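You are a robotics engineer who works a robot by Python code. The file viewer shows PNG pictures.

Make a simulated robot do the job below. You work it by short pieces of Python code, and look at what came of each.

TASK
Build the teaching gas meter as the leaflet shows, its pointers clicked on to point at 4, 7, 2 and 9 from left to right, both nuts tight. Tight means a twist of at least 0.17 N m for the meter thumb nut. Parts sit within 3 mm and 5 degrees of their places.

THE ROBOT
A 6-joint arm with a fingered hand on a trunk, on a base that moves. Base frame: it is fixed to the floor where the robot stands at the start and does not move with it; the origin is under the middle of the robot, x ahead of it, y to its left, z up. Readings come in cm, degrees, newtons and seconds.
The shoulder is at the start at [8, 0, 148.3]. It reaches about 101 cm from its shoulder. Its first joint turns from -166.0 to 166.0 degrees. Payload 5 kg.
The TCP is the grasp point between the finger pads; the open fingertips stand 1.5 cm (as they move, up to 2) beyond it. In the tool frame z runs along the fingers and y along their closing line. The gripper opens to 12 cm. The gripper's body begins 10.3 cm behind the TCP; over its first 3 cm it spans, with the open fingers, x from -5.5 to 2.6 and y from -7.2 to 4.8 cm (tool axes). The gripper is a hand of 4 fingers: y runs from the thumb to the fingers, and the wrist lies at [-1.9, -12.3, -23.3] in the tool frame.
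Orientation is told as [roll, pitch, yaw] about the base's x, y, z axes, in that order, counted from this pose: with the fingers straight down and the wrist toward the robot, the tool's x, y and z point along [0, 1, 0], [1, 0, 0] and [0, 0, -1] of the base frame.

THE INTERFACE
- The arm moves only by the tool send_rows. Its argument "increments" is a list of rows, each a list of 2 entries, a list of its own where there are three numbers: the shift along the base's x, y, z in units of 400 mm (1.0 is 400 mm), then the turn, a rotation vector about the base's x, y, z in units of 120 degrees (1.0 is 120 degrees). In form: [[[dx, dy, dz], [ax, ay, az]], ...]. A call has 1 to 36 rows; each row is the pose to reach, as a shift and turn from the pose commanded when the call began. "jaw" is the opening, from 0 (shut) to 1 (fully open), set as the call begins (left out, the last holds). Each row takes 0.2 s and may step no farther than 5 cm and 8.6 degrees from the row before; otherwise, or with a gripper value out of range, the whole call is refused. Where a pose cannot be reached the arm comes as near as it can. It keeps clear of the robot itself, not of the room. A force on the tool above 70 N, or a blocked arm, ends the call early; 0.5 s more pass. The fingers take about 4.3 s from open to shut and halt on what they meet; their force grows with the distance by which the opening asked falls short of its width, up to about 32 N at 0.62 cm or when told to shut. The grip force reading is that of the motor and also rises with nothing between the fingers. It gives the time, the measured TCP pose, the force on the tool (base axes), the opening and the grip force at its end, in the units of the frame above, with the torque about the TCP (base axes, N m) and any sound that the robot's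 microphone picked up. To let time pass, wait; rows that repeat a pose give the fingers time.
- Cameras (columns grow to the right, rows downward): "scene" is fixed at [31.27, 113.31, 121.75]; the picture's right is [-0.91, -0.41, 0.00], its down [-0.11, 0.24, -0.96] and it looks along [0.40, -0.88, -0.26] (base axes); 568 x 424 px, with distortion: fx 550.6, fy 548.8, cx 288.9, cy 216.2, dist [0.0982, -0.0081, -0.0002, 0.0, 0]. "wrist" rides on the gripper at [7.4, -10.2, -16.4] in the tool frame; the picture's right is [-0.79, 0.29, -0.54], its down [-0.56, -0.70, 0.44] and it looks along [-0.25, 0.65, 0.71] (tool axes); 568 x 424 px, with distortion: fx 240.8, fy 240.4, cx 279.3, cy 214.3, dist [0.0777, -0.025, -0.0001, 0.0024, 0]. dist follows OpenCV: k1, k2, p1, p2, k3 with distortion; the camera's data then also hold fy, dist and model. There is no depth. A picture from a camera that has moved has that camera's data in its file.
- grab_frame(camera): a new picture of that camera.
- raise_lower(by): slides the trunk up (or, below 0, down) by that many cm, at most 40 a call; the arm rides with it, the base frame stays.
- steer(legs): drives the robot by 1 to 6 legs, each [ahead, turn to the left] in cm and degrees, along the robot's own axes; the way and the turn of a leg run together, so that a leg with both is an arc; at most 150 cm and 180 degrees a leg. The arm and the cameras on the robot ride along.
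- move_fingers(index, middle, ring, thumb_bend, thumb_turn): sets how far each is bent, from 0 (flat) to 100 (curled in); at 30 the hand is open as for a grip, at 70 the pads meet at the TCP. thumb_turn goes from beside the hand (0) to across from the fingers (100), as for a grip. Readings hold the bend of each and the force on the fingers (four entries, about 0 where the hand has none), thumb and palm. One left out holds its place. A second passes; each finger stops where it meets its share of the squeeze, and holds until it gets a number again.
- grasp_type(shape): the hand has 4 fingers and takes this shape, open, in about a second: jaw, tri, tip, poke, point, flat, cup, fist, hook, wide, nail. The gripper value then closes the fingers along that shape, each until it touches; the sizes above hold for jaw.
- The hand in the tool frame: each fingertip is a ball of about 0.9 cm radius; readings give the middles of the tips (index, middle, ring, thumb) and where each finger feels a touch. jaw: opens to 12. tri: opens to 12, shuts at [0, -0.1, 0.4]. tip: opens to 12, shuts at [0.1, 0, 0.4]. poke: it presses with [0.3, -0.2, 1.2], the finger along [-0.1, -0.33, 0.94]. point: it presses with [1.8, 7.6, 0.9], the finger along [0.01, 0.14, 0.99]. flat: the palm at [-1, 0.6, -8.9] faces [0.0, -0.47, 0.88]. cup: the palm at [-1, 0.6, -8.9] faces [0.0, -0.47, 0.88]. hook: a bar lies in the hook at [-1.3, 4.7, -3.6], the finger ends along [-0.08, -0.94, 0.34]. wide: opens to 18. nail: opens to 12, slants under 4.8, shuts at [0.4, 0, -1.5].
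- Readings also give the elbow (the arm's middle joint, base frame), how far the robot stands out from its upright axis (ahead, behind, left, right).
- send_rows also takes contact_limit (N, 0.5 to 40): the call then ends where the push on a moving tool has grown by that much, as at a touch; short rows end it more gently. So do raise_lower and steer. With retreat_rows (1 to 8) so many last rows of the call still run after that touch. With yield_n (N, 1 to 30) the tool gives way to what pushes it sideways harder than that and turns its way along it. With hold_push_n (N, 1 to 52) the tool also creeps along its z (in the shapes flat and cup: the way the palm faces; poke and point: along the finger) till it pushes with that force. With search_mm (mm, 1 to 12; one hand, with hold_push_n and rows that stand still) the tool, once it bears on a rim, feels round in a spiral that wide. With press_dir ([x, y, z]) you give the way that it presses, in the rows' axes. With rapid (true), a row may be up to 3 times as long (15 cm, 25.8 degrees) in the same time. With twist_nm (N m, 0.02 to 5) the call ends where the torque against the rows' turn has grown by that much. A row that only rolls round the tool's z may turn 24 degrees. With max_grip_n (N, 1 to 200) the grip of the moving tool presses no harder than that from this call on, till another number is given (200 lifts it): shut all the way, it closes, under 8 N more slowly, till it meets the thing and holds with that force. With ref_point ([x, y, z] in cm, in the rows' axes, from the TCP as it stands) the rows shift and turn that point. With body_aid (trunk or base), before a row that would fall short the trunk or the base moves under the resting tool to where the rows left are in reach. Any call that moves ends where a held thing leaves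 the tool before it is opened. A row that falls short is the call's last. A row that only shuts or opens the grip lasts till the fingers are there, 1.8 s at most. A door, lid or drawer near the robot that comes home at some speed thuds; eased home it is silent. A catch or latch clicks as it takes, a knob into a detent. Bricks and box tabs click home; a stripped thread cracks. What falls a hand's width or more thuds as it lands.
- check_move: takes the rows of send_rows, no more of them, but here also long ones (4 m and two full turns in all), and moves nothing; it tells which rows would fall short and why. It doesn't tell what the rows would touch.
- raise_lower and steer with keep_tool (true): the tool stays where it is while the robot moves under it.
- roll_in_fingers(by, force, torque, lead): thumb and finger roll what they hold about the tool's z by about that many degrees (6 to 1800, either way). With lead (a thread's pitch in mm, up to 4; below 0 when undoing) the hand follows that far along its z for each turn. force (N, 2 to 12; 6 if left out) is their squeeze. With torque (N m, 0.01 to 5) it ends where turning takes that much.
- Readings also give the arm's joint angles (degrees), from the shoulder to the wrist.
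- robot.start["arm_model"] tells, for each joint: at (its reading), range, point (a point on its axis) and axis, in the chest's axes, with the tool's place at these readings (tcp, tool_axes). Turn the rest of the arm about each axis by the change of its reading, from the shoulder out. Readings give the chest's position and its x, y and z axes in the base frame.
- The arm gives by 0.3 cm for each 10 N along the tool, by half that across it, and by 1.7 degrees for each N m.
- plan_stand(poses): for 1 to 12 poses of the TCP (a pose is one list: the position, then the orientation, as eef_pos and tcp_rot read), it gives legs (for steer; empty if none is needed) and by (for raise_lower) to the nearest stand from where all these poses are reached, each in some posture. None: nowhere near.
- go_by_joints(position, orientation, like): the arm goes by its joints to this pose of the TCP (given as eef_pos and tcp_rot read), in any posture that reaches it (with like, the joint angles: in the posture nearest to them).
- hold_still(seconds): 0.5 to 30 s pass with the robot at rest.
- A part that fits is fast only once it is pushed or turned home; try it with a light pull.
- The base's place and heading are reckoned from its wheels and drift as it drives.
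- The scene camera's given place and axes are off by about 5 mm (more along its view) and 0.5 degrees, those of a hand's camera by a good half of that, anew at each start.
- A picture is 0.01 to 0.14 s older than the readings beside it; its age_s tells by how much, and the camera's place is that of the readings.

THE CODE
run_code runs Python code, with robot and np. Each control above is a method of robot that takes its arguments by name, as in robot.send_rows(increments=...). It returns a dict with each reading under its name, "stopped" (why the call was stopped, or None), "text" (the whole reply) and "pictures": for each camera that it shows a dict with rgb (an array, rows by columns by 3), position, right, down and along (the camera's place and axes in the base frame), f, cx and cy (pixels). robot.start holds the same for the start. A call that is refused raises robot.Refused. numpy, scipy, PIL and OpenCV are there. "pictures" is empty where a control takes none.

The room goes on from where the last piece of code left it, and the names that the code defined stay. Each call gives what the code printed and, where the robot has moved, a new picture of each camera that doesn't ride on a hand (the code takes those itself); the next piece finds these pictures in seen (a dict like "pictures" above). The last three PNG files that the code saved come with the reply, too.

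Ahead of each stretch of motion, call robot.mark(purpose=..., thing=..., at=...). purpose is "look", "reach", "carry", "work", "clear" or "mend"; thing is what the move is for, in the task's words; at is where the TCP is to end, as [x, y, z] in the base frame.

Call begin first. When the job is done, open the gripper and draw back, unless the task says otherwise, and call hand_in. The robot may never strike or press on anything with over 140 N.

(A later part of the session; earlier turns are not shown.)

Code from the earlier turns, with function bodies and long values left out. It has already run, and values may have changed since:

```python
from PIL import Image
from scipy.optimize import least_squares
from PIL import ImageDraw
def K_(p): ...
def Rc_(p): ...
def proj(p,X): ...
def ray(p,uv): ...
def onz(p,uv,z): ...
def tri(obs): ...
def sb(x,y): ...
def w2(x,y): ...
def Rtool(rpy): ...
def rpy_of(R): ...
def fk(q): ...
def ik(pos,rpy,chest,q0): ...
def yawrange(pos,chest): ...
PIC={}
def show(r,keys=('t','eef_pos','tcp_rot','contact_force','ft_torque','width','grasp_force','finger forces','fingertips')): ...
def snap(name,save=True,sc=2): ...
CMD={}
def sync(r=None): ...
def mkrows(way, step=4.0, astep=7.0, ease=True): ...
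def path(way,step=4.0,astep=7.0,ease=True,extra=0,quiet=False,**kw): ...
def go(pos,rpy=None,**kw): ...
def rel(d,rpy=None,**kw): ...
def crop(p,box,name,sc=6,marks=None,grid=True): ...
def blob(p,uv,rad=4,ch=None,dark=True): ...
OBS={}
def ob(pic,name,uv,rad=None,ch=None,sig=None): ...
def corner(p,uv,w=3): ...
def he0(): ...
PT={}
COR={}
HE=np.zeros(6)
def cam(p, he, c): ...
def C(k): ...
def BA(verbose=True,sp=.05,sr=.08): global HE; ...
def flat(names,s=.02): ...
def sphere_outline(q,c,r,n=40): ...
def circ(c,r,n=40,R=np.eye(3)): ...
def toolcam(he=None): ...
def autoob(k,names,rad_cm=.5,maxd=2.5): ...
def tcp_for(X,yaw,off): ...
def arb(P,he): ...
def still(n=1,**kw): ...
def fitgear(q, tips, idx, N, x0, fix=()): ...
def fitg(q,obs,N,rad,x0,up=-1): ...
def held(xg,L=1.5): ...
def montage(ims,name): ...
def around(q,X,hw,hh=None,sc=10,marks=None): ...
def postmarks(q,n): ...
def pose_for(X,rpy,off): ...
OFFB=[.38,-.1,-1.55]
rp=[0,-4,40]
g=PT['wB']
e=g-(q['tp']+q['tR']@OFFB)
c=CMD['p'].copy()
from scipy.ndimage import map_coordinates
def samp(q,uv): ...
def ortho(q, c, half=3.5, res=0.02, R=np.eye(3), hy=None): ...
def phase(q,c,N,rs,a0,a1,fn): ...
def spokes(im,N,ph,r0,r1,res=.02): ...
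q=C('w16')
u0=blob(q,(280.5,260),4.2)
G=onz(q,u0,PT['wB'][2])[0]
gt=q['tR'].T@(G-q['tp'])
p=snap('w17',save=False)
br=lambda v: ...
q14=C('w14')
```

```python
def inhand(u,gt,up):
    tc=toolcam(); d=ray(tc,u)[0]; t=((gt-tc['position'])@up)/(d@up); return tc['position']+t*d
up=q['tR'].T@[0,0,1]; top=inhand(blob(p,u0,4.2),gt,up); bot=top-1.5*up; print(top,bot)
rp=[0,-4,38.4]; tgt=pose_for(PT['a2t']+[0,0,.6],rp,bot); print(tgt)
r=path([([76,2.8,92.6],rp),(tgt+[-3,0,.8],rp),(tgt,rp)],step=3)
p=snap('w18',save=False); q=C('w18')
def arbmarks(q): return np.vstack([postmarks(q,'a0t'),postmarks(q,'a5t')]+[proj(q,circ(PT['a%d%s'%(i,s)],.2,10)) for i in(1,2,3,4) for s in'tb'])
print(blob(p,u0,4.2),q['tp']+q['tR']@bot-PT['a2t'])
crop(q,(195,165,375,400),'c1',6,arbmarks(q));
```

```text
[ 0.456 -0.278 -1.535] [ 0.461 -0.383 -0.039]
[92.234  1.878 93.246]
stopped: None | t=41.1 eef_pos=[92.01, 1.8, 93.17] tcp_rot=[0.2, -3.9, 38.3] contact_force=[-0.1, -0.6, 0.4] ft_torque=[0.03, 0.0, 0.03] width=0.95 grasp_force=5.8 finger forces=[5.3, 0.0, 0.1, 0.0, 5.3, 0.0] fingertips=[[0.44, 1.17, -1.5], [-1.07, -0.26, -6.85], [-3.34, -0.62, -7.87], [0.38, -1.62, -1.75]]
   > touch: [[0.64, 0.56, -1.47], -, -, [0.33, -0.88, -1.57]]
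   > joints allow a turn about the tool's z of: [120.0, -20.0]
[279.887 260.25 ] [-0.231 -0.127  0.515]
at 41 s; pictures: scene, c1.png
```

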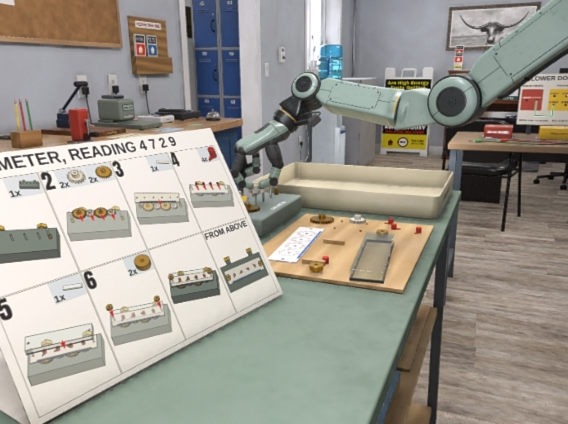

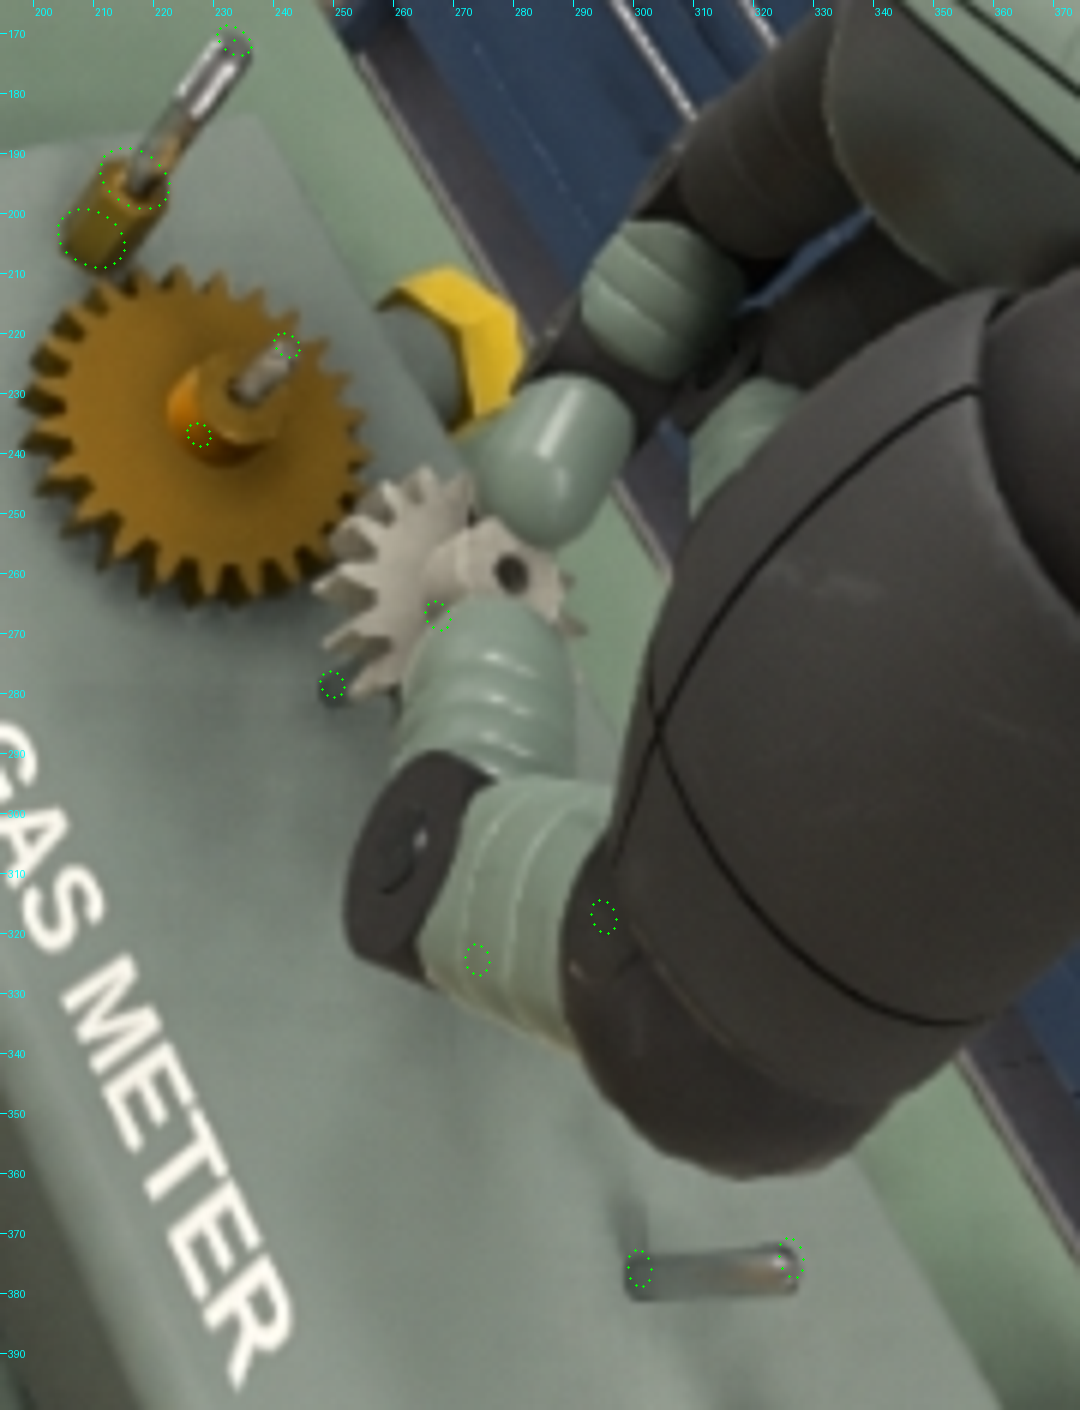

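```python
for n,uv in dict(a4t=(325.6,375.8),a4b=(301,377.5),a2b=(249.8,279.8),a1t=(241.6,222.8),a0t=(233.2,171.8)).items(): ob('w18',n,uv,sig=.35)
BA(False); q=C('w18')
top=inhand(blob(p,u0,4.2),gt,up); bot=top-1.5*up
e=PT['a2t']-(q['tp']+q['tR']@bot); print(e)
print(phase(q,PT['a1b']+[0,0,.6],24,[2.5,2.6,2.7],100,250,lambda v:v[...,0]-v[...,2]),phase(q,q['tp']+q['tR']@(top-.9*up),16,[1.65,1.75,1.85],80,170,br))
r=rel([e[0],e[1],e[2]+.25],ease=False)
p=snap('w19',save=False); q=C('w19'); m=arbmarks(q); print(blob(p,u0,4.2))
montage([around(q,PT['a1t']-[0,0,.7],12,sc=12,marks=m),crop(q,(240,238,295,288),None,9,m),around(q,PT['a4t']-[0,0,1.5],19,12,sc=12,marks=m)],'c1')
```

```text
cost 85.2 dof 207 HE [ 0.051  0.326  0.332  0.058 -0.308  0.5  ] +- [0.045 0.042 0.081 0.079 0.066 0.091]
w15 [-0.026  0.054  0.036  0.032 -0.041 -0.042] {}
w16 [-0.012 -0.067  0.014  0.009 -0.011  0.013] {}
w18 [0.038 0.021 0.012 0.003 0.002 0.008] {}
[ 0.184  0.027 -0.554]
[(np.float64(0.9), np.float64(23.8)), (np.float64(1.3), np.float64(22.3)), (np.float64(1.9), np.float64(17.7))] [(np.float64(-9.1), np.float64(48.9)), (np.float64(-8.9), np.float64(42.0)), (np.float64(-8.9), np.float64(35.1))]
stopped: None | t=41.7 eef_pos=[92.25, 1.79, 92.83] tcp_rot=[0.1, -4.0, 38.3] contact_force=[0.8, -0.1, -0.8] ft_torque=[-0.01, 0.01, -0.02] width=0.95 grasp_force=5.9 finger forces=[5.3, 0.0, 0.0, 0.1, 5.4, 0.0] fingertips=[[0.44, 1.17, -1.5], [-1.07, -0.26, -6.85], [-3.34, -0.62, -7.87], [0.38, -1.62, -1.75]]
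   > touch: [[0.57, 0.64, -1.44], -, -, [0.29, -0.91, -1.59]]
   > joints allow a turn about the tool's z of: [120.0, -20.0]
[279.89  260.325]
at 42 s; pictures: scene, c1.png
```

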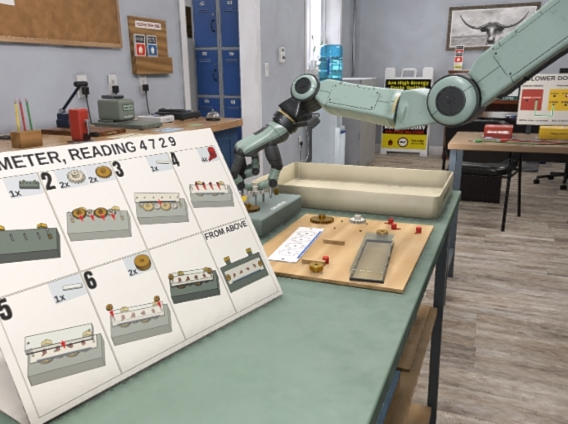

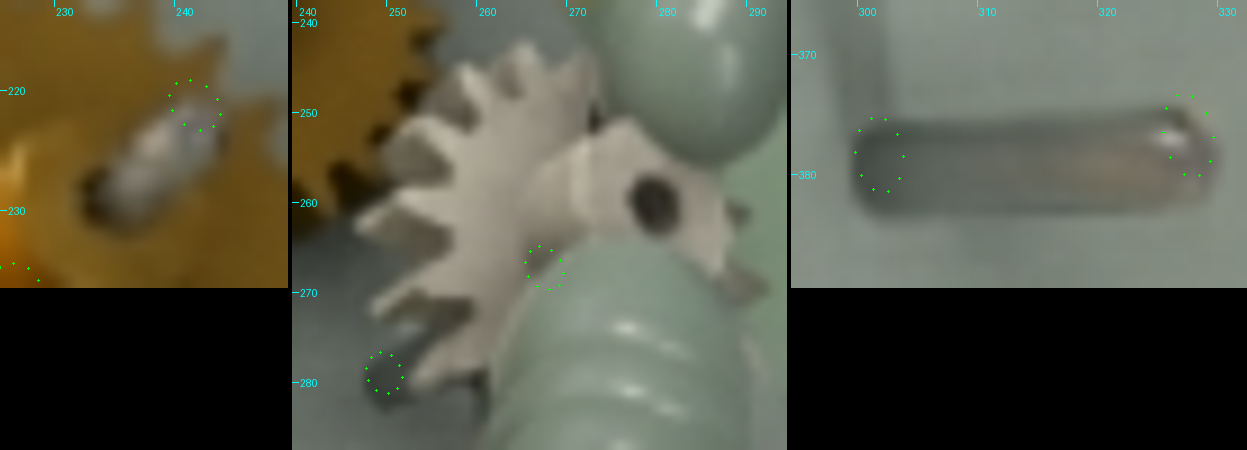

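```python
def loc(k,picks,sig=.35,keep=True):
    # correct one picture's pose from known points
    X=np.array([PT[n] for n in picks]); U=np.array(list(picks.values()),float)
    s=least_squares(lambda c:np.r_[((proj(cam(PIC[k],HE,c),X)-U)/sig).ravel(),c/np.array([.06]*3+[.07]*3)],np.zeros(6))
    COR[k]=s.x
    if keep:
        for n,u in picks.items(): ob(k,n,u,sig=sig)
    print(k,s.x,np.round(s.fun[:-6]*sig,1)); return C(k)
q=loc('w19',dict(a1t=(241.8,222.3),a2b=(249.8,279.9),a4b=(301.9,379.7),a4t=(327.7,378.3)))
e=PT['a2t']-(q['tp']+q['tR']@bot); print(e)
c=CMD['p'].copy()
r=path([(c+[e[0],e[1],-.05],None),(c+[e[0],e[1],-1.0],None),(c+[e[0],e[1],e[2]-2.2],[0,-4,40]),(c+[e[0],e[1],e[2]-3.0],[0,-4,40])],step=.2,ease=False,contact_limit=3)
p=snap('w20',save=False); q=C('w20'); print(q['tp']+q['tR']@bot-PT['a2b'])
crop(q,(215,205,305,295),'c1',7,arbmarks(q));
```

```text
w19 [ 0.034  0.071  0.019 -0.003 -0.     0.01 ] [-0.  -0.1 -0.   0.   0.  -0.   0.  -0.1]
[-0.021 -0.022 -0.245]
stopped: None | t=45.4 eef_pos=[92.28, 1.8, 89.74] tcp_rot=[0.1, -3.9, 39.8] contact_force=[-0.8, -0.3, 0.6] ft_torque=[-0.05, 0.05, 0.02] width=0.98 grasp_force=6.5 finger forces=[5.4, 0.0, 0.0, 0.1, 6.3, 0.0] fingertips=[[0.44, 1.17, -1.5], [-1.07, -0.26, -6.85], [-3.34, -0.62, -7.87], [0.38, -1.62, -1.75]]
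   > touch: [[0.65, 0.59, -1.5], -, -, [0.26, -0.99, -1.49]]
   > joints allow a turn about the tool's z of: [110.0, -10.0]
[-0.035 -0.046  0.062]
at 45 s; pictures: scene, c1.png
```

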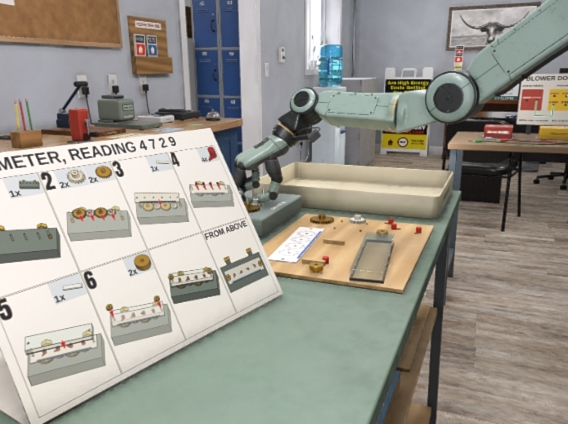

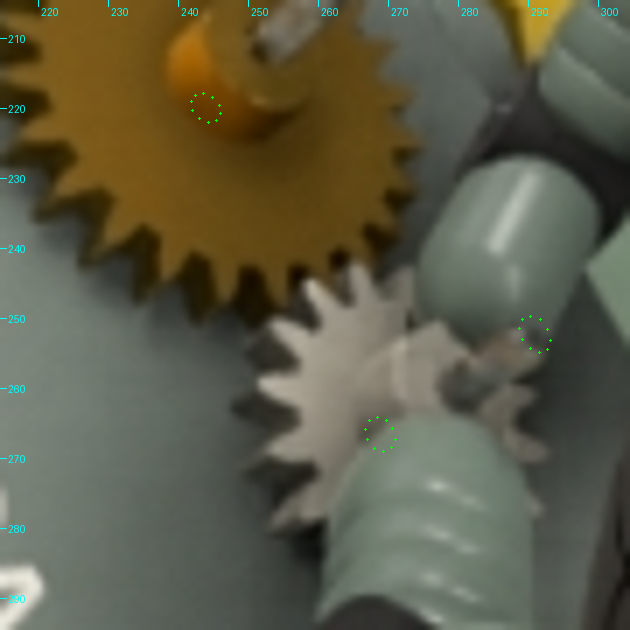

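```python
robot.mark(purpose='clear',thing='white gear',at=list(CMD['p']+[0,0,4]))
r=still(1,jaw=2.4/12)
p=snap('w21',save=False)
g=PT['bA']; rp=[0,-4,40]
robot.mark(purpose='reach',thing='brass gear',at=list(pose_for(g,rp,OFFB)))
c=CMD['p'].copy()
r=path([(c+[0,0,3.6],None),(c+[-5,-1.5,4.0],rp),(pose_for(g+[.8,0,4.5],rp,OFFB),rp),(pose_for(g+[0,0,1.4],rp,OFFB),rp)],step=3,astep=7)
p=snap('w22'); autoob('w22',['bA','h0','h1','h2','h3','h4','h5']); 
```

```text
stopped: None | t=46.9 eef_pos=[92.32, 1.82, 89.77] tcp_rot=[0.0, -3.9, 39.8] contact_force=[-1.1, 0.7, 2.3] ft_torque=[-0.04, 0.05, 0.0] width=2.94 grasp_force=0.0 finger forces=[0.0, 0.0, 0.0, 0.0, 2.3, 0.0] fingertips=[[0.46, 2.2, -1.54], [-1.07, -0.45, -5.68], [-3.34, -0.78, -6.54], [0.28, -2.56, -1.76]]
   > mean force: [-0.1, 0.25, 1.39]
   > touch: [-, -, -, [-0.09, -2.12, -0.7]]
   > joints allow a turn about the tool's z of: [110.0, -10.0]
stopped: None | t=49.2 eef_pos=[77.49, -4.13, 87.23] tcp_rot=[0.1, -3.9, 39.8] contact_force=[-0.7, -0.1, -0.7] ft_torque=[-0.01, -0.01, -0.02] width=2.57 grasp_force=0.1 finger forces=[0.0, 0.0, 0.0, 0.0, 0.1, 0.0] fingertips=[[0.46, 2.2, -1.54], [-1.07, -0.45, -5.68], [-3.34, -0.78, -6.54], [0.34, -2.2, -1.76]]
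   > joints allow a turn about the tool's z of: [190.0, -80.0]
w22 bA [-0.63 -0.05] | w22 h0 [ 0.5 -0.2] | w22 h1 [ 0.41 -0.11] | w22 h2 [ 0.05 -0.29] | w22 h3 [-0.04 -0.15] | w22 h4 [-0.14 -0.21] | w22 h5 [-0.55 -0.21] |
at 49 s; pictures: scene, w22.png
```

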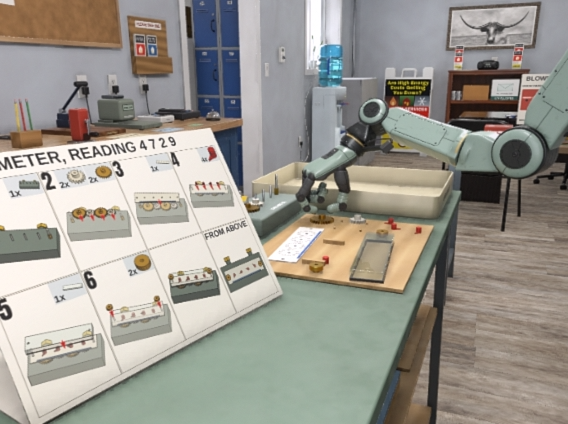

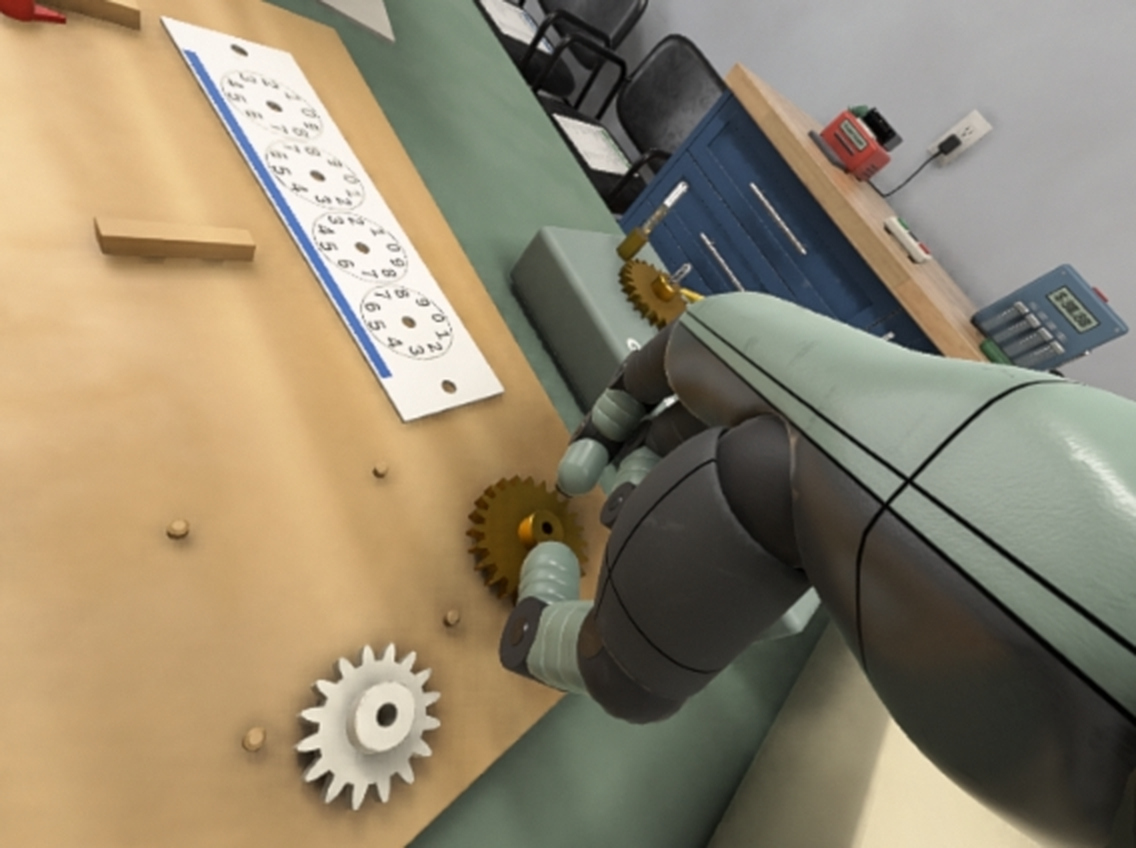

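```python
autoob('w22',['wA'],maxd=4)
for k in list(OBS):
    if k[1] in('wA','wB','n1','n2','bA'): OBS[k]=(OBS[k][0],.35)
BA(False)
q=C('w22'); g=onz(q,OBS[('w22','bA')][0],PT['bA'][2])[0]; e=g-(q['tp']+q['tR']@[.4,-.15,-1.55]); print(g,PT['bA'],e)
c=CMD['p'].copy()
r=path([(c+[e[0],e[1],-.4],None),(c+[e[0],e[1],e[2]-.3],None)],step=.2,ease=False,contact_limit=2.5)
r=still(2,jaw=0,max_grip_n=6)
p=snap('w23',save=False); autoob('w23',['h0','h1','h2','h3','h4','h5'])
def locauto(k):
    return loc(k,{n:v[0] for (kk,n),v in OBS.items() if kk==k},sig=.15,keep=False)
q=locauto('w23'); u0=blob(q,(280.5,260),4.2); G=onz(q,u0,PT['bA'][2])[0]; gt=q['tR'].T@(G-q['tp']); up=q['tR'].T@[0,0,1]; print(u0,G,gt)
robot.mark(purpose='carry',thing='brass gear',at=[92.4,-2.6,89.7])
r=rel([0,0,2.4],step=.6,ease=False)
p=snap('w24',save=False); print(blob(p,u0,4.2))
montage([crop(q,(230,222,310,305),None,7),crop(p,(230,222,310,305),None,7)],'c1')
```

```text
w22 wA [-1.62 -0.28] | 
cost 92.7 dof 231 HE [ 0.047  0.343  0.316  0.118 -0.293  0.528] +- [0.043 0.038 0.08  0.071 0.063 0.087]
w18 [ 0.022  0.001 -0.002  0.008  0.003 -0.002] {}
w19 [ 0.017  0.05   0.005  0.003 -0.     0.005] {}
w22 [ 0.018 -0.03   0.01  -0.046  0.     0.135] {}
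[77.163 -3.956 87.512] [77.163 -3.955 87.512] [ 0.178  0.118 -1.293]
stopped: stopped in row 9: the force on the tool changed by as much as was asked; the commanded pose now lies on the row's line, as far along as the tool got | t=51.6 eef_pos=[77.7, -4.13, 86.08] tcp_rot=[0.1, -3.9, 39.8] contact_force=[0.4, 0.0, 0.8] ft_torque=[-0.05, 0.04, -0.02] width=2.48 grasp_force=0.2 finger forces=[0.0, 0.0, 0.0, 0.0, 1.5, 0.0] fingertips=[[0.46, 2.2, -1.54], [-1.07, -0.45, -5.68], [-3.34, -0.78, -6.54], [0.34, -2.2, -1.76]]
   > touch: [-, -, -, [0.29, -2.2, -0.75]]
   > joints allow a turn about the tool's z of: [190.0, -80.0]
   > stopped in row 9: the force on the tool changed by as much as was asked; the commanded pose now lies on the row's line, as far along as the tool got
stopped: None | t=53.3 eef_pos=[77.71, -4.12, 86.04] tcp_rot=[0.1, -3.9, 39.8] contact_force=[-0.1, 1.7, 0.0] ft_torque=[-0.02, 0.0, -0.01] width=1.09 grasp_force=4.4 finger forces=[3.1, 0.0, 0.0, 0.1, 2.8, 0.0] fingertips=[[0.51, 1.28, -1.52], [-1.12, -0.43, -6.42], [-3.32, -0.67, -7.34], [0.34, -1.77, -1.64]]
   > mean force: [0.34, 0.11, 0.78]
   > touch: [[0.29, 0.64, -1.58], -, -, [0.49, -1.11, -1.53]]
   > joints allow a turn about the tool's z of: [190.0, -80.0]
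w23 h0 [ 2.19 -2.51] | w23 h1 [0.91 0.74] | w23 h2 [0.81 0.72] | w23 h3 [0.45 0.52] | w23 h4 [0.6 0.7] | w23 h5 [0.46 0.9 ] | 
w23 [-0.015  0.069  0.018 -0.033 -0.004  0.078] [-0.1 -0.  -0.1 -0.   0.2  0.2 -0.   0.   0.  -0.2]
[280.995 261.461] [77.119 -4.013 87.512] [ 0.353 -0.265 -1.496]
stopped: stopped in row 5: the held thing left the tool; the commanded pose is now the measured one | t=54.9 eef_pos=[77.7, -4.21, 88.41] tcp_rot=[0.1, -4.0, 39.8] contact_force=[-0.4, -0.6, -0.1] ft_torque=[0.0, 0.0, -0.05] width=0.09 grasp_force=0.0 finger forces=[0.1, 0.0, 0.1, 0.0, 0.0, 0.0] fingertips=[[0.65, 0.73, -1.55], [-1.18, -0.43, -5.9], [-3.28, -0.88, -6.92], [0.3, -1.3, -1.7]]
   > joints allow a turn about the tool's z of: [200.0, -90.0]
   > stopped in row 5: the held thing left the tool; the commanded pose is now the measured one
[281.533 257.097]
at 55 s; pictures: scene, c1.png
```

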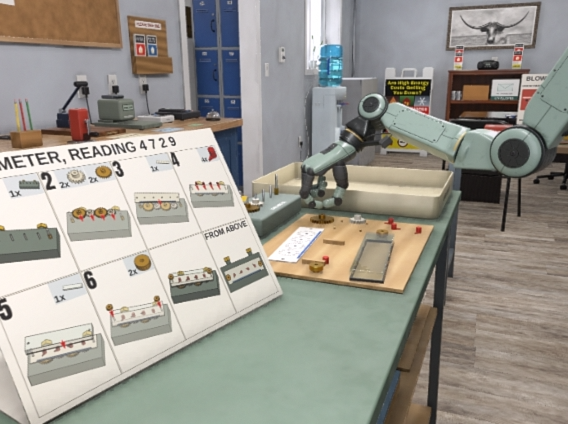

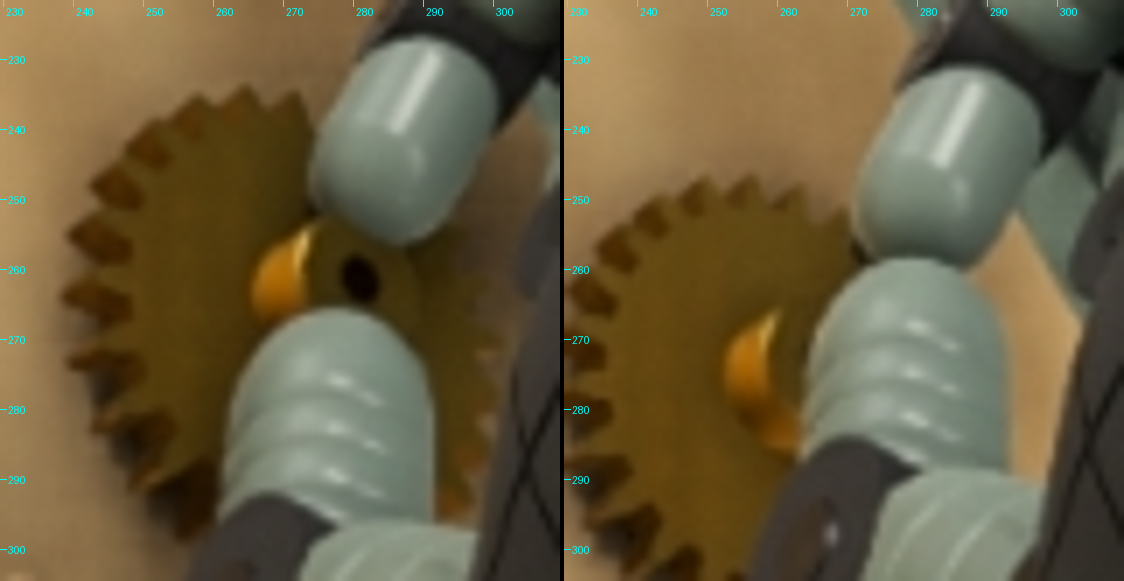

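```python
robot.mark(purpose='mend',thing='brass gear',at=[77.7,-4.1,86.0])
r=still(1,jaw=2.6/12)
p=snap('w25',save=False); autoob('w25',['h0','h1','h2','h3','h4','h5']); q=locauto('w25')
g=PT['bA']; m=np.vstack([proj(q,circ(g,.8)),proj(q,circ(g-[0,0,.9],2.83,80))])
crop(q,(200,222,310,335),'c1',6,m);
```

```text
stopped: None | t=55.8 eef_pos=[77.69, -4.2, 88.4] tcp_rot=[0.1, -4.0, 39.8] contact_force=[-1.0, 0.6, 0.3] ft_torque=[-0.02, -0.04, 0.03] width=2.6 grasp_force=0.0 finger forces=[0.0, 0.0, 0.0, 0.0, 0.0, 0.0] fingertips=[[0.35, 2.26, -1.5], [-1.14, -0.46, -5.47], [-3.3, -0.72, -6.55], [0.38, -2.31, -1.59]]
   > mean force: [0.23, -0.04, 0.17]
   > joints allow a turn about the tool's z of: [200.0, -90.0]
w25 h0 [ 3.32 -3.58] | w25 h1 [1.13 0.89] | w25 h2 [1.03 0.82] | w25 h3 [0.92 0.81] | w25 h4 [0.95 0.72] | w25 h5 [0.78 1.  ] | 
w25 [-0.044  0.095  0.011 -0.022 -0.001  0.058] [-0.1 -0.  -0.   0.   0.   0.  -0.1  0.1  0.1 -0.2]
at 56 s; pictures: scene, c1.png
```

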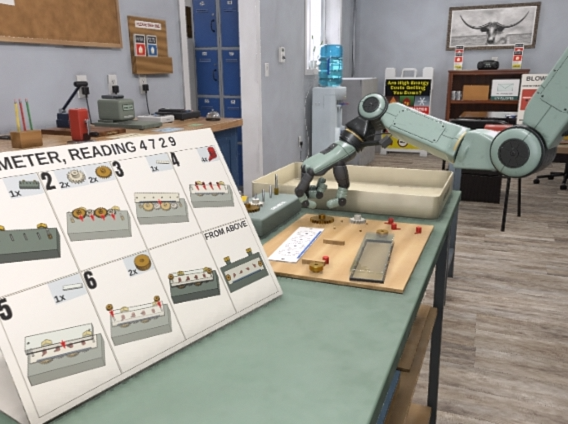

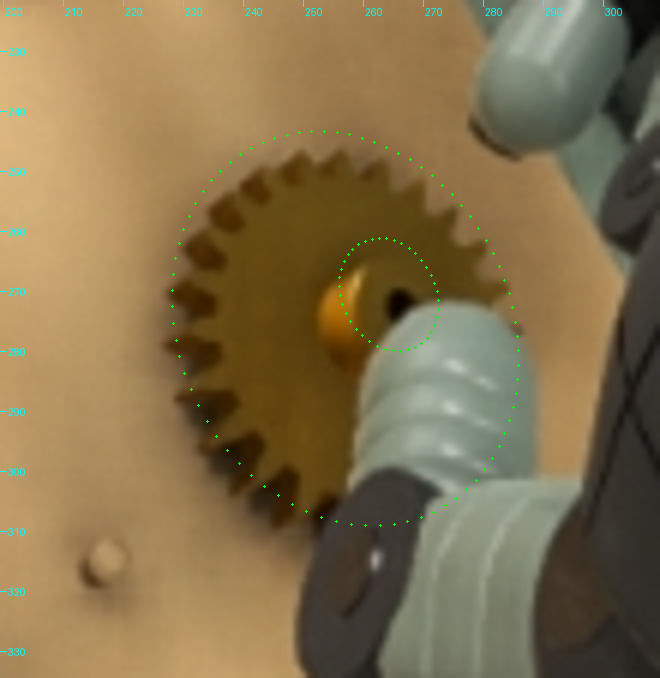

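```python
g=onz(q,(266.6,272.6),PT['bA'][2])[0]; rp=[0,-2.5,40]
bias=q['tp']-CMD['p']; tg=pose_for(g,rp,[.4,-.15,-1.55])-bias; print(g,bias,tg)
r=go(tg+[0,0,.7],rp,step=1,ease=False,quiet=True)
r=go(tg+[0,0,-.3],rp,step=.2,ease=False,contact_limit=3)
r=still(4,jaw=0,max_grip_n=12,hold_push_n=4)
p=snap('w26',save=False); autoob('w26',['h1','h2','h3','h4','h5'])
q=locauto('w26'); u0=blob(q,(280.5,260),4.2); G=onz(q,u0,PT['bA'][2])[0]; gt=q['tR'].T@(G-q['tp']); up=q['tR'].T@[0,0,1]; print(u0,G,gt)
crop(q,(230,222,310,305),'c1',7);
```

```text
[77.259 -4.179 87.512] [-0.086  0.119  0.029] [77.769 -4.464 85.941]
stopped: stopped in row 6: the force on the tool changed by as much as was asked; the commanded pose now lies on the row's line, as far along as the tool got | t=58.3 eef_pos=[77.69, -4.36, 86.08] tcp_rot=[0.1, -2.3, 39.8] contact_force=[0.4, -0.6, 1.4] ft_torque=[-0.06, 0.0, -0.01] width=2.65 grasp_force=0.1 finger forces=[0.0, 0.1, 0.0, 0.1, 0.8, 0.0] fingertips=[[0.36, 2.32, -1.55], [-1.14, -0.46, -5.47], [-3.3, -0.72, -6.55], [0.36, -2.28, -1.62]]
   > touch: [-, -, -, [0.3, -2.34, -0.73]]
   > joints allow a turn about the tool's z of: [180.0, -70.0]
   > stopped in row 6: the force on the tool changed by as much as was asked; the commanded pose now lies on the row's line, as far along as the tool got
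stopped: None | t=60.9 eef_pos=[77.78, -4.33, 86.02] tcp_rot=[0.1, -2.3, 39.9] contact_force=[0.1, -0.1, 2.8] ft_torque=[0.03, -0.06, -0.01] width=0.96 grasp_force=12.0 finger forces=[11.7, 0.0, 0.0, 0.0, 10.7, 0.0] fingertips=[[0.49, 1.23, -1.5], [-1.14, -0.32, -6.93], [-3.31, -0.46, -7.86], [0.3, -1.59, -1.77]]
   > mean force: [0.02, 0.38, 4.04]
   > touch: [[0.4, 0.58, -1.08], -, -, [0.33, -0.91, -1.59]]
   > joints allow a turn about the tool's z of: [180.0, -70.0]
w26 h1 [-0.4   0.14] | w26 h2 [-0.17  0.41] | w26 h3 [-0.19  0.37] | w26 h4 [-0.13  0.38] | w26 h5 [-0.16  0.6 ] | 
w26 [ 0.028  0.047  0.007 -0.018 -0.002 -0.026] [ 0.1  0.1 -0.1 -0.1 -0.   0.  -0.   0.1  0.  -0.1]
[280.894 260.123] [77.262 -4.179 87.512] [ 0.43  -0.216 -1.568]
at 61 s; pictures: scene, c1.png
```

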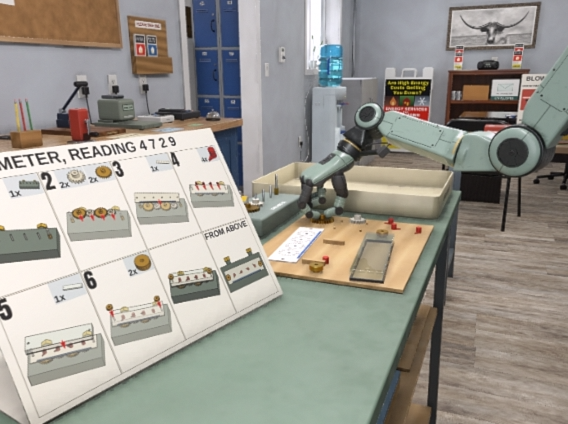

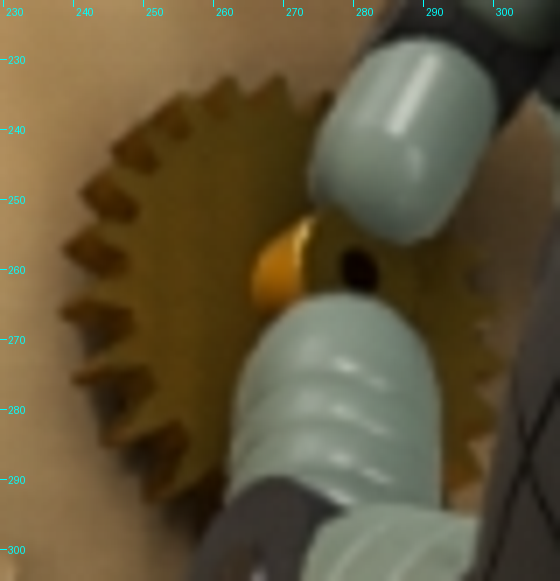

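```python
robot.mark(purpose='carry',thing='brass gear',at=[92.4,-2.6,89.7])
r=rel([0,0,2.0],step=.4,ease=False)
p=snap('w27',save=False); print(blob(p,u0,4.2))
crop(p,(222,222,310,310),'c1',11);
```

```text
stopped: None | t=62.5 eef_pos=[77.73, -4.36, 87.72] tcp_rot=[0.1, -2.5, 39.8] contact_force=[0.7, -0.2, -0.8] ft_torque=[-0.02, -0.02, 0.0] width=0.82 grasp_force=12.1 finger forces=[9.2, 0.1, 0.0, 0.0, 9.1, 0.0] fingertips=[[0.48, 1.18, -1.45], [-1.14, -0.32, -6.93], [-3.31, -0.46, -7.86], [0.3, -1.71, -1.74]]
   > touch: [[0.43, 0.51, -1.31], -, -, [0.32, -0.89, -1.5]]
   > joints allow a turn about the tool's z of: [190.0, -80.0]
[280.043 260.554]
at 62 s; pictures: scene, c1.png
```

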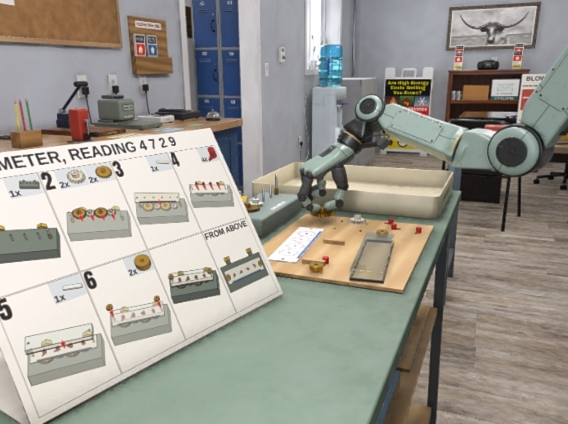

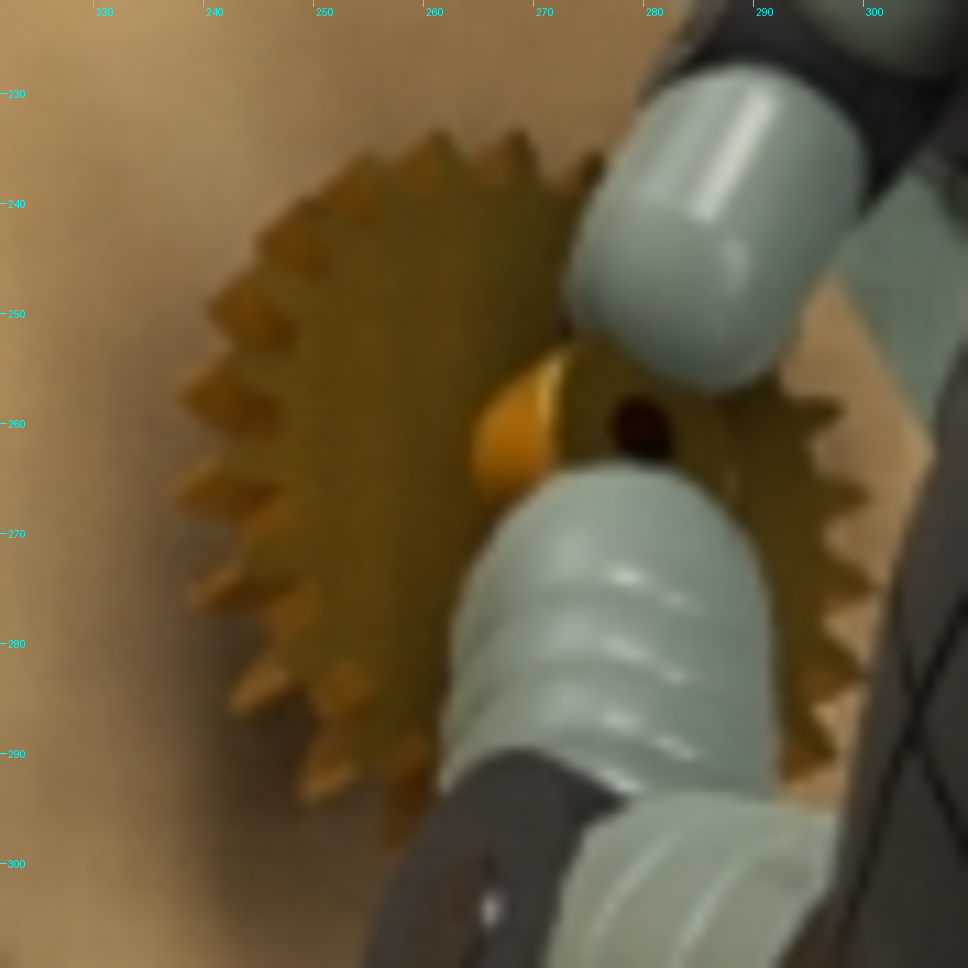

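```python
obs=[((268.7,233.3),0,0),((261.3,233.2),1,0),((254.7,235.3),2,0),((240.3,250),4,1),((237.5,257.8),5,1),((236.7,266.6),6,1),((238.3,276.3),7,1),((242.3,286),8,1),((248.8,294.3),9,1),((298.5,259),-5,0),((300.8,266.8),-6,0),((301.8,275),-7,0)]
xg,er=fitg(toolcam(),obs,24,2.835,[.45,-.3,-1.4]); print(xg,er,proj(toolcam(),xg[:3]),up)
Rg,bot=held(xg); print(bot)
top=inhand((280,261),gt-.08*up,up); print(top,top-1.5*up)
q21=C('w21'); print(phase(q21,PT['a2b']+[0,0,.6],16,[1.65,1.75,1.85],60,180,br),phase(q21,PT['a2b']+[0,0,.6],16,[1.65,1.75,1.85],-90,-20,br))
montage([crop(q21,(225,215,310,300),None,6,arbmarks(q21)),ortho(q21,PT['a2b']+[0,0,.6],3,.012)],'c1')
q=C('w27'); d=q['tR']@Rg@[np.cos(np.radians(xg[5])),np.sin(np.radians(xg[5])),0]; print('tooth dir',np.degrees(np.arctan2(d[1],d[0])))
```

```text
[ 0.386 -0.237 -1.214  0.482 -1.443 61.727] 0.24128970221367435 [[278.753 262.035]] [ 0.002  0.04  -0.999]
[ 0.349 -0.25   0.285]
[ 0.442 -0.275 -1.49 ] [ 0.438 -0.335  0.009]
[(np.float64(-9.2), np.float64(72.3)), (np.float64(-9.0), np.float64(66.7)), (np.float64(-8.9), np.float64(51.0))] [(np.float64(-8.2), np.float64(32.4)), (np.float64(-8.7), np.float64(42.4)), (np.float64(-8.5), np.float64(38.8))]
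tooth dir 68.05264734671145
at 62 s; pictures: c1.png
```

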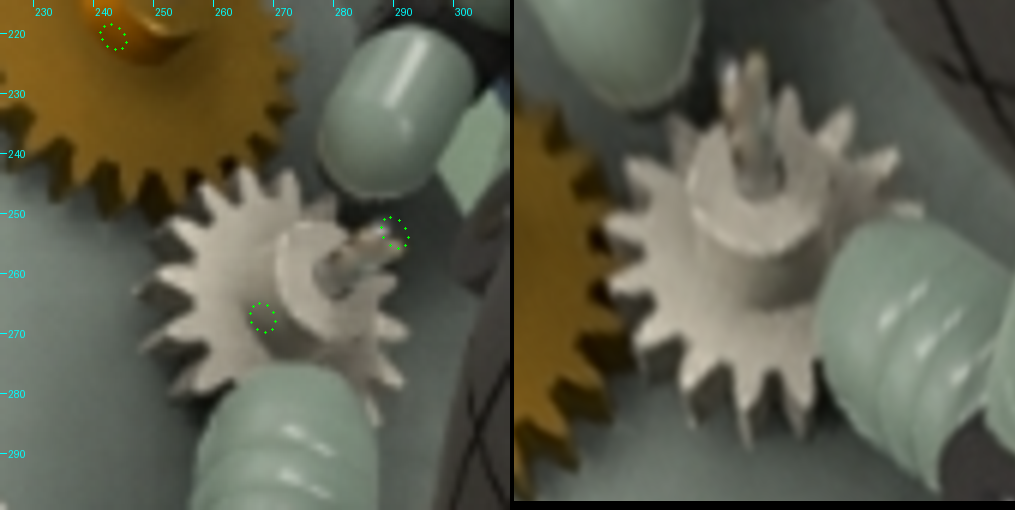

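```python
bot=top-1.5*up; rp=[0,-2.4,35.2]; tgt=pose_for(PT['a3t']+[0,0,.45],rp,bot)+[.1,0,.05]; print(tgt)
r=path([([78.5,-4.2,91.5],None),([83,-3.6,93.8],rp),(tgt+[-2.5,0,.8],rp),(tgt,rp)],step=2.2)
p=snap('w28',save=False); q=C('w28'); m=arbmarks(q); print(blob(p,u0,4.2),q['tp']+q['tR']@bot-PT['a3t'])
montage([around(q,PT['a1t']-[0,0,.7],11,sc=12,marks=m),around(q,PT['a2t']-[0,0,.7],12,sc=12,marks=m),crop(q,(230,228,305,300),None,5,[o[0] for o in obs]),around(q,PT['a5t']-[0,0,2.5],32,14,sc=8,marks=m)],'c1')
```

```text
[92.461 -2.601 93.126]
stopped: None | t=65.0 eef_pos=[92.32, -2.63, 92.96] tcp_rot=[0.1, -2.7, 35.4] contact_force=[-1.1, -0.2, -0.7] ft_torque=[-0.05, -0.01, 0.0] width=0.82 grasp_force=12.3 finger forces=[10.2, 0.0, 0.0, 0.0, 10.0, 0.0] fingertips=[[0.48, 1.18, -1.45], [-1.14, -0.32, -6.93], [-3.31, -0.46, -7.86], [0.34, -1.56, -1.68]]
   > touch: [[0.42, 0.63, -1.25], -, -, [0.44, -0.87, -1.45]]
   > joints allow a turn about the tool's z of: [110.0, -20.0]
[279.933 260.223] [-0.111 -0.074  0.295]
at 65 s; pictures: scene, c1.png
```

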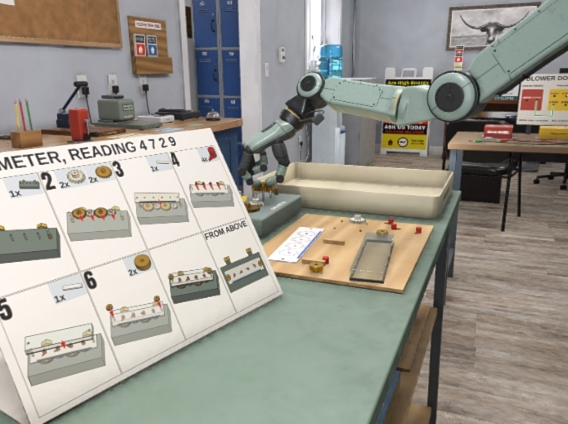

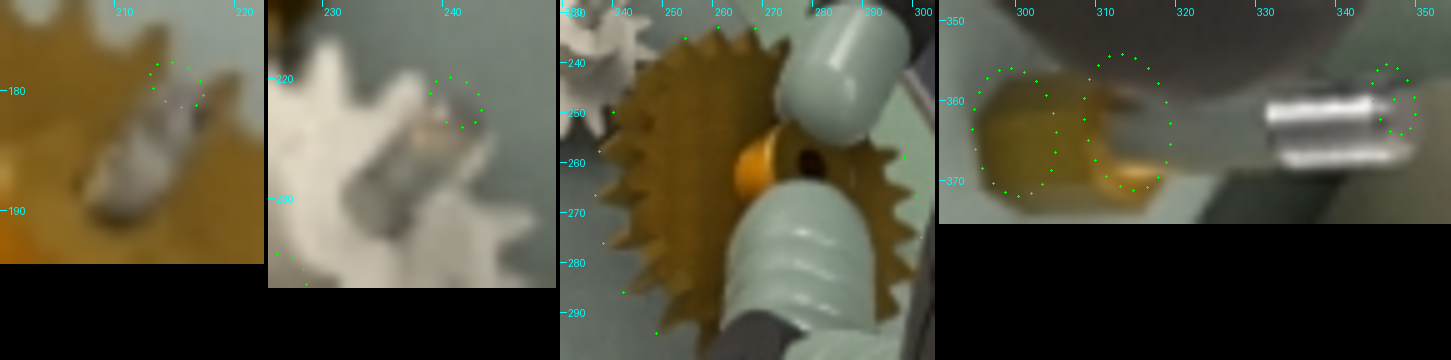

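```python
q=loc('w28',dict(a1t=(215.1,180.8),a2t=(240.6,224.2),a5t=(347.6,362.9)))
top=inhand((279.9,260.6),gt-.08*up,up); bot=top-1.5*up
e=PT['a3t']-(q['tp']+q['tR']@bot); print(e)
c=CMD['p'].copy()
r=path([(c+[e[0],e[1],0],None),(c+[e[0],e[1],e[2]-2.95],None)],step=.2,ease=False,contact_limit=3.5)
p=snap('w29',save=False); q=C('w29'); print(q['tp']+q['tR']@bot-PT['a3b'])
crop(q,(215,205,305,300),'c1',6,arbmarks(q));
```

```text
w28 [ 0.094  0.122  0.026 -0.005  0.001  0.008] [-0.2  0.3  0.3 -0.5 -0.1 -0.2]
[ 0.007 -0.078 -0.321]
stopped: None | t=68.9 eef_pos=[92.6, -2.62, 89.77] tcp_rot=[0.0, -3.0, 35.3] contact_force=[-1.2, 0.0, 1.5] ft_torque=[0.01, -0.06, 0.02] width=0.83 grasp_force=12.2 finger forces=[11.8, 0.1, 0.0, 0.0, 12.1, 0.0] fingertips=[[0.52, 1.2, -1.57], [-1.14, -0.32, -6.93], [-3.31, -0.46, -7.86], [0.36, -1.67, -1.65]]
   > touch: [[0.28, 0.55, -1.18], -, -, [0.46, -0.91, -1.49]]
   > joints allow a turn about the tool's z of: [110.0, -10.0]
[ 0.172 -0.08   0.13 ]
at 69 s; pictures: scene, c1.png
```

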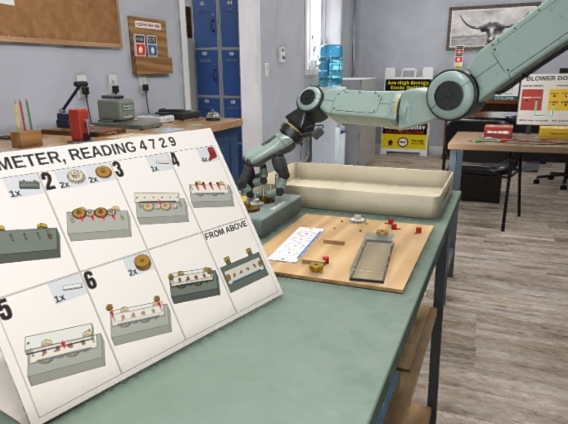

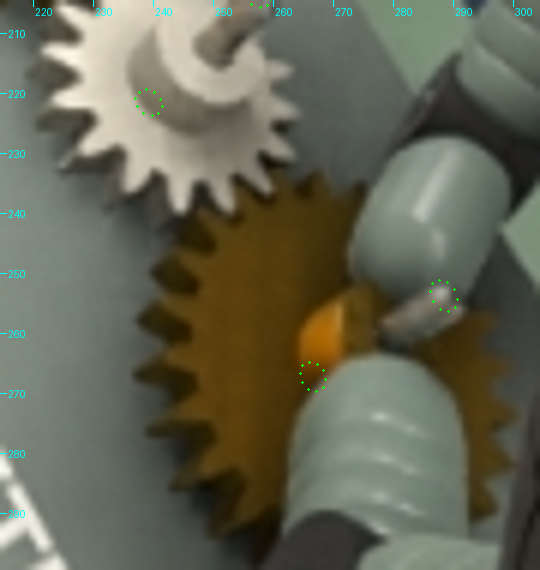

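```python
robot.mark(purpose='clear',thing='brass gear',at=list(CMD['p']+[0,0,4]))
r=still(1,jaw=2.4/12)
p=snap('w30',save=False)
g=PT['wA']; rp=[0,-3,40]
robot.mark(purpose='reach',thing='white gear',at=list(pose_for(g,rp,OFFB)))
c=CMD['p'].copy()
r=path([(c+[0,0,3.6],None),(c+[-5,-.5,4.0],rp),(pose_for(g+[2.5,0,4.5],rp,OFFB),rp),(pose_for(g+[0,0,1.4],rp,OFFB),rp)],step=3,astep=7)
p=snap('w31'); autoob('w31',['wA','h1','h2','h3','h4','h5','n1']); 
q=C('w30');montage([crop(q,(225,195,310,300),None,6,arbmarks(q)),ortho(q,PT['a3b']+[0,0,.6],3.5,.012)],'c1')
```

```text
stopped: None | t=70.4 eef_pos=[92.6, -2.62, 89.76] tcp_rot=[0.1, -2.7, 35.3] contact_force=[0.7, -1.1, 0.9] ft_torque=[-0.01, 0.01, 0.01] width=2.92 grasp_force=0.1 finger forces=[0.0, 0.0, 0.0, 0.1, 1.9, 0.0] fingertips=[[0.38, 2.24, -1.41], [-1.1, -0.38, -5.58], [-3.27, -0.8, -6.64], [0.26, -2.59, -1.72]]
   > mean force: [0.07, 0.22, 1.59]
   > touch: [-, -, -, [0.38, -2.58, -0.71]]
   > joints allow a turn about the tool's z of: [110.0, -10.0]
stopped: None | t=73.0 eef_pos=[69.6, -6.97, 87.23] tcp_rot=[0.0, -3.3, 40.0] contact_force=[0.6, -0.5, -0.1] ft_torque=[0.0, 0.03, -0.02] width=2.55 grasp_force=0.0 finger forces=[0.0, 0.0, 0.1, 0.0, 0.1, 0.0] fingertips=[[0.38, 2.24, -1.41], [-1.1, -0.38, -5.58], [-3.27, -0.8, -6.64], [0.29, -2.14, -1.71]]
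   > joints allow a turn about the tool's z of: [140.0, -60.0]
w31 wA [-0.54  1.21] | w31 h1 [-0.01  0.13] | w31 h2 [0.07 0.3 ] | w31 h3 [-0.02  0.44] | w31 h4 [0.04 0.49] | w31 h5 [-0.05  0.53] | w31 n1 [-0.23  0.56] |
at 73 s; pictures: scene, w31.png, c1.png
```

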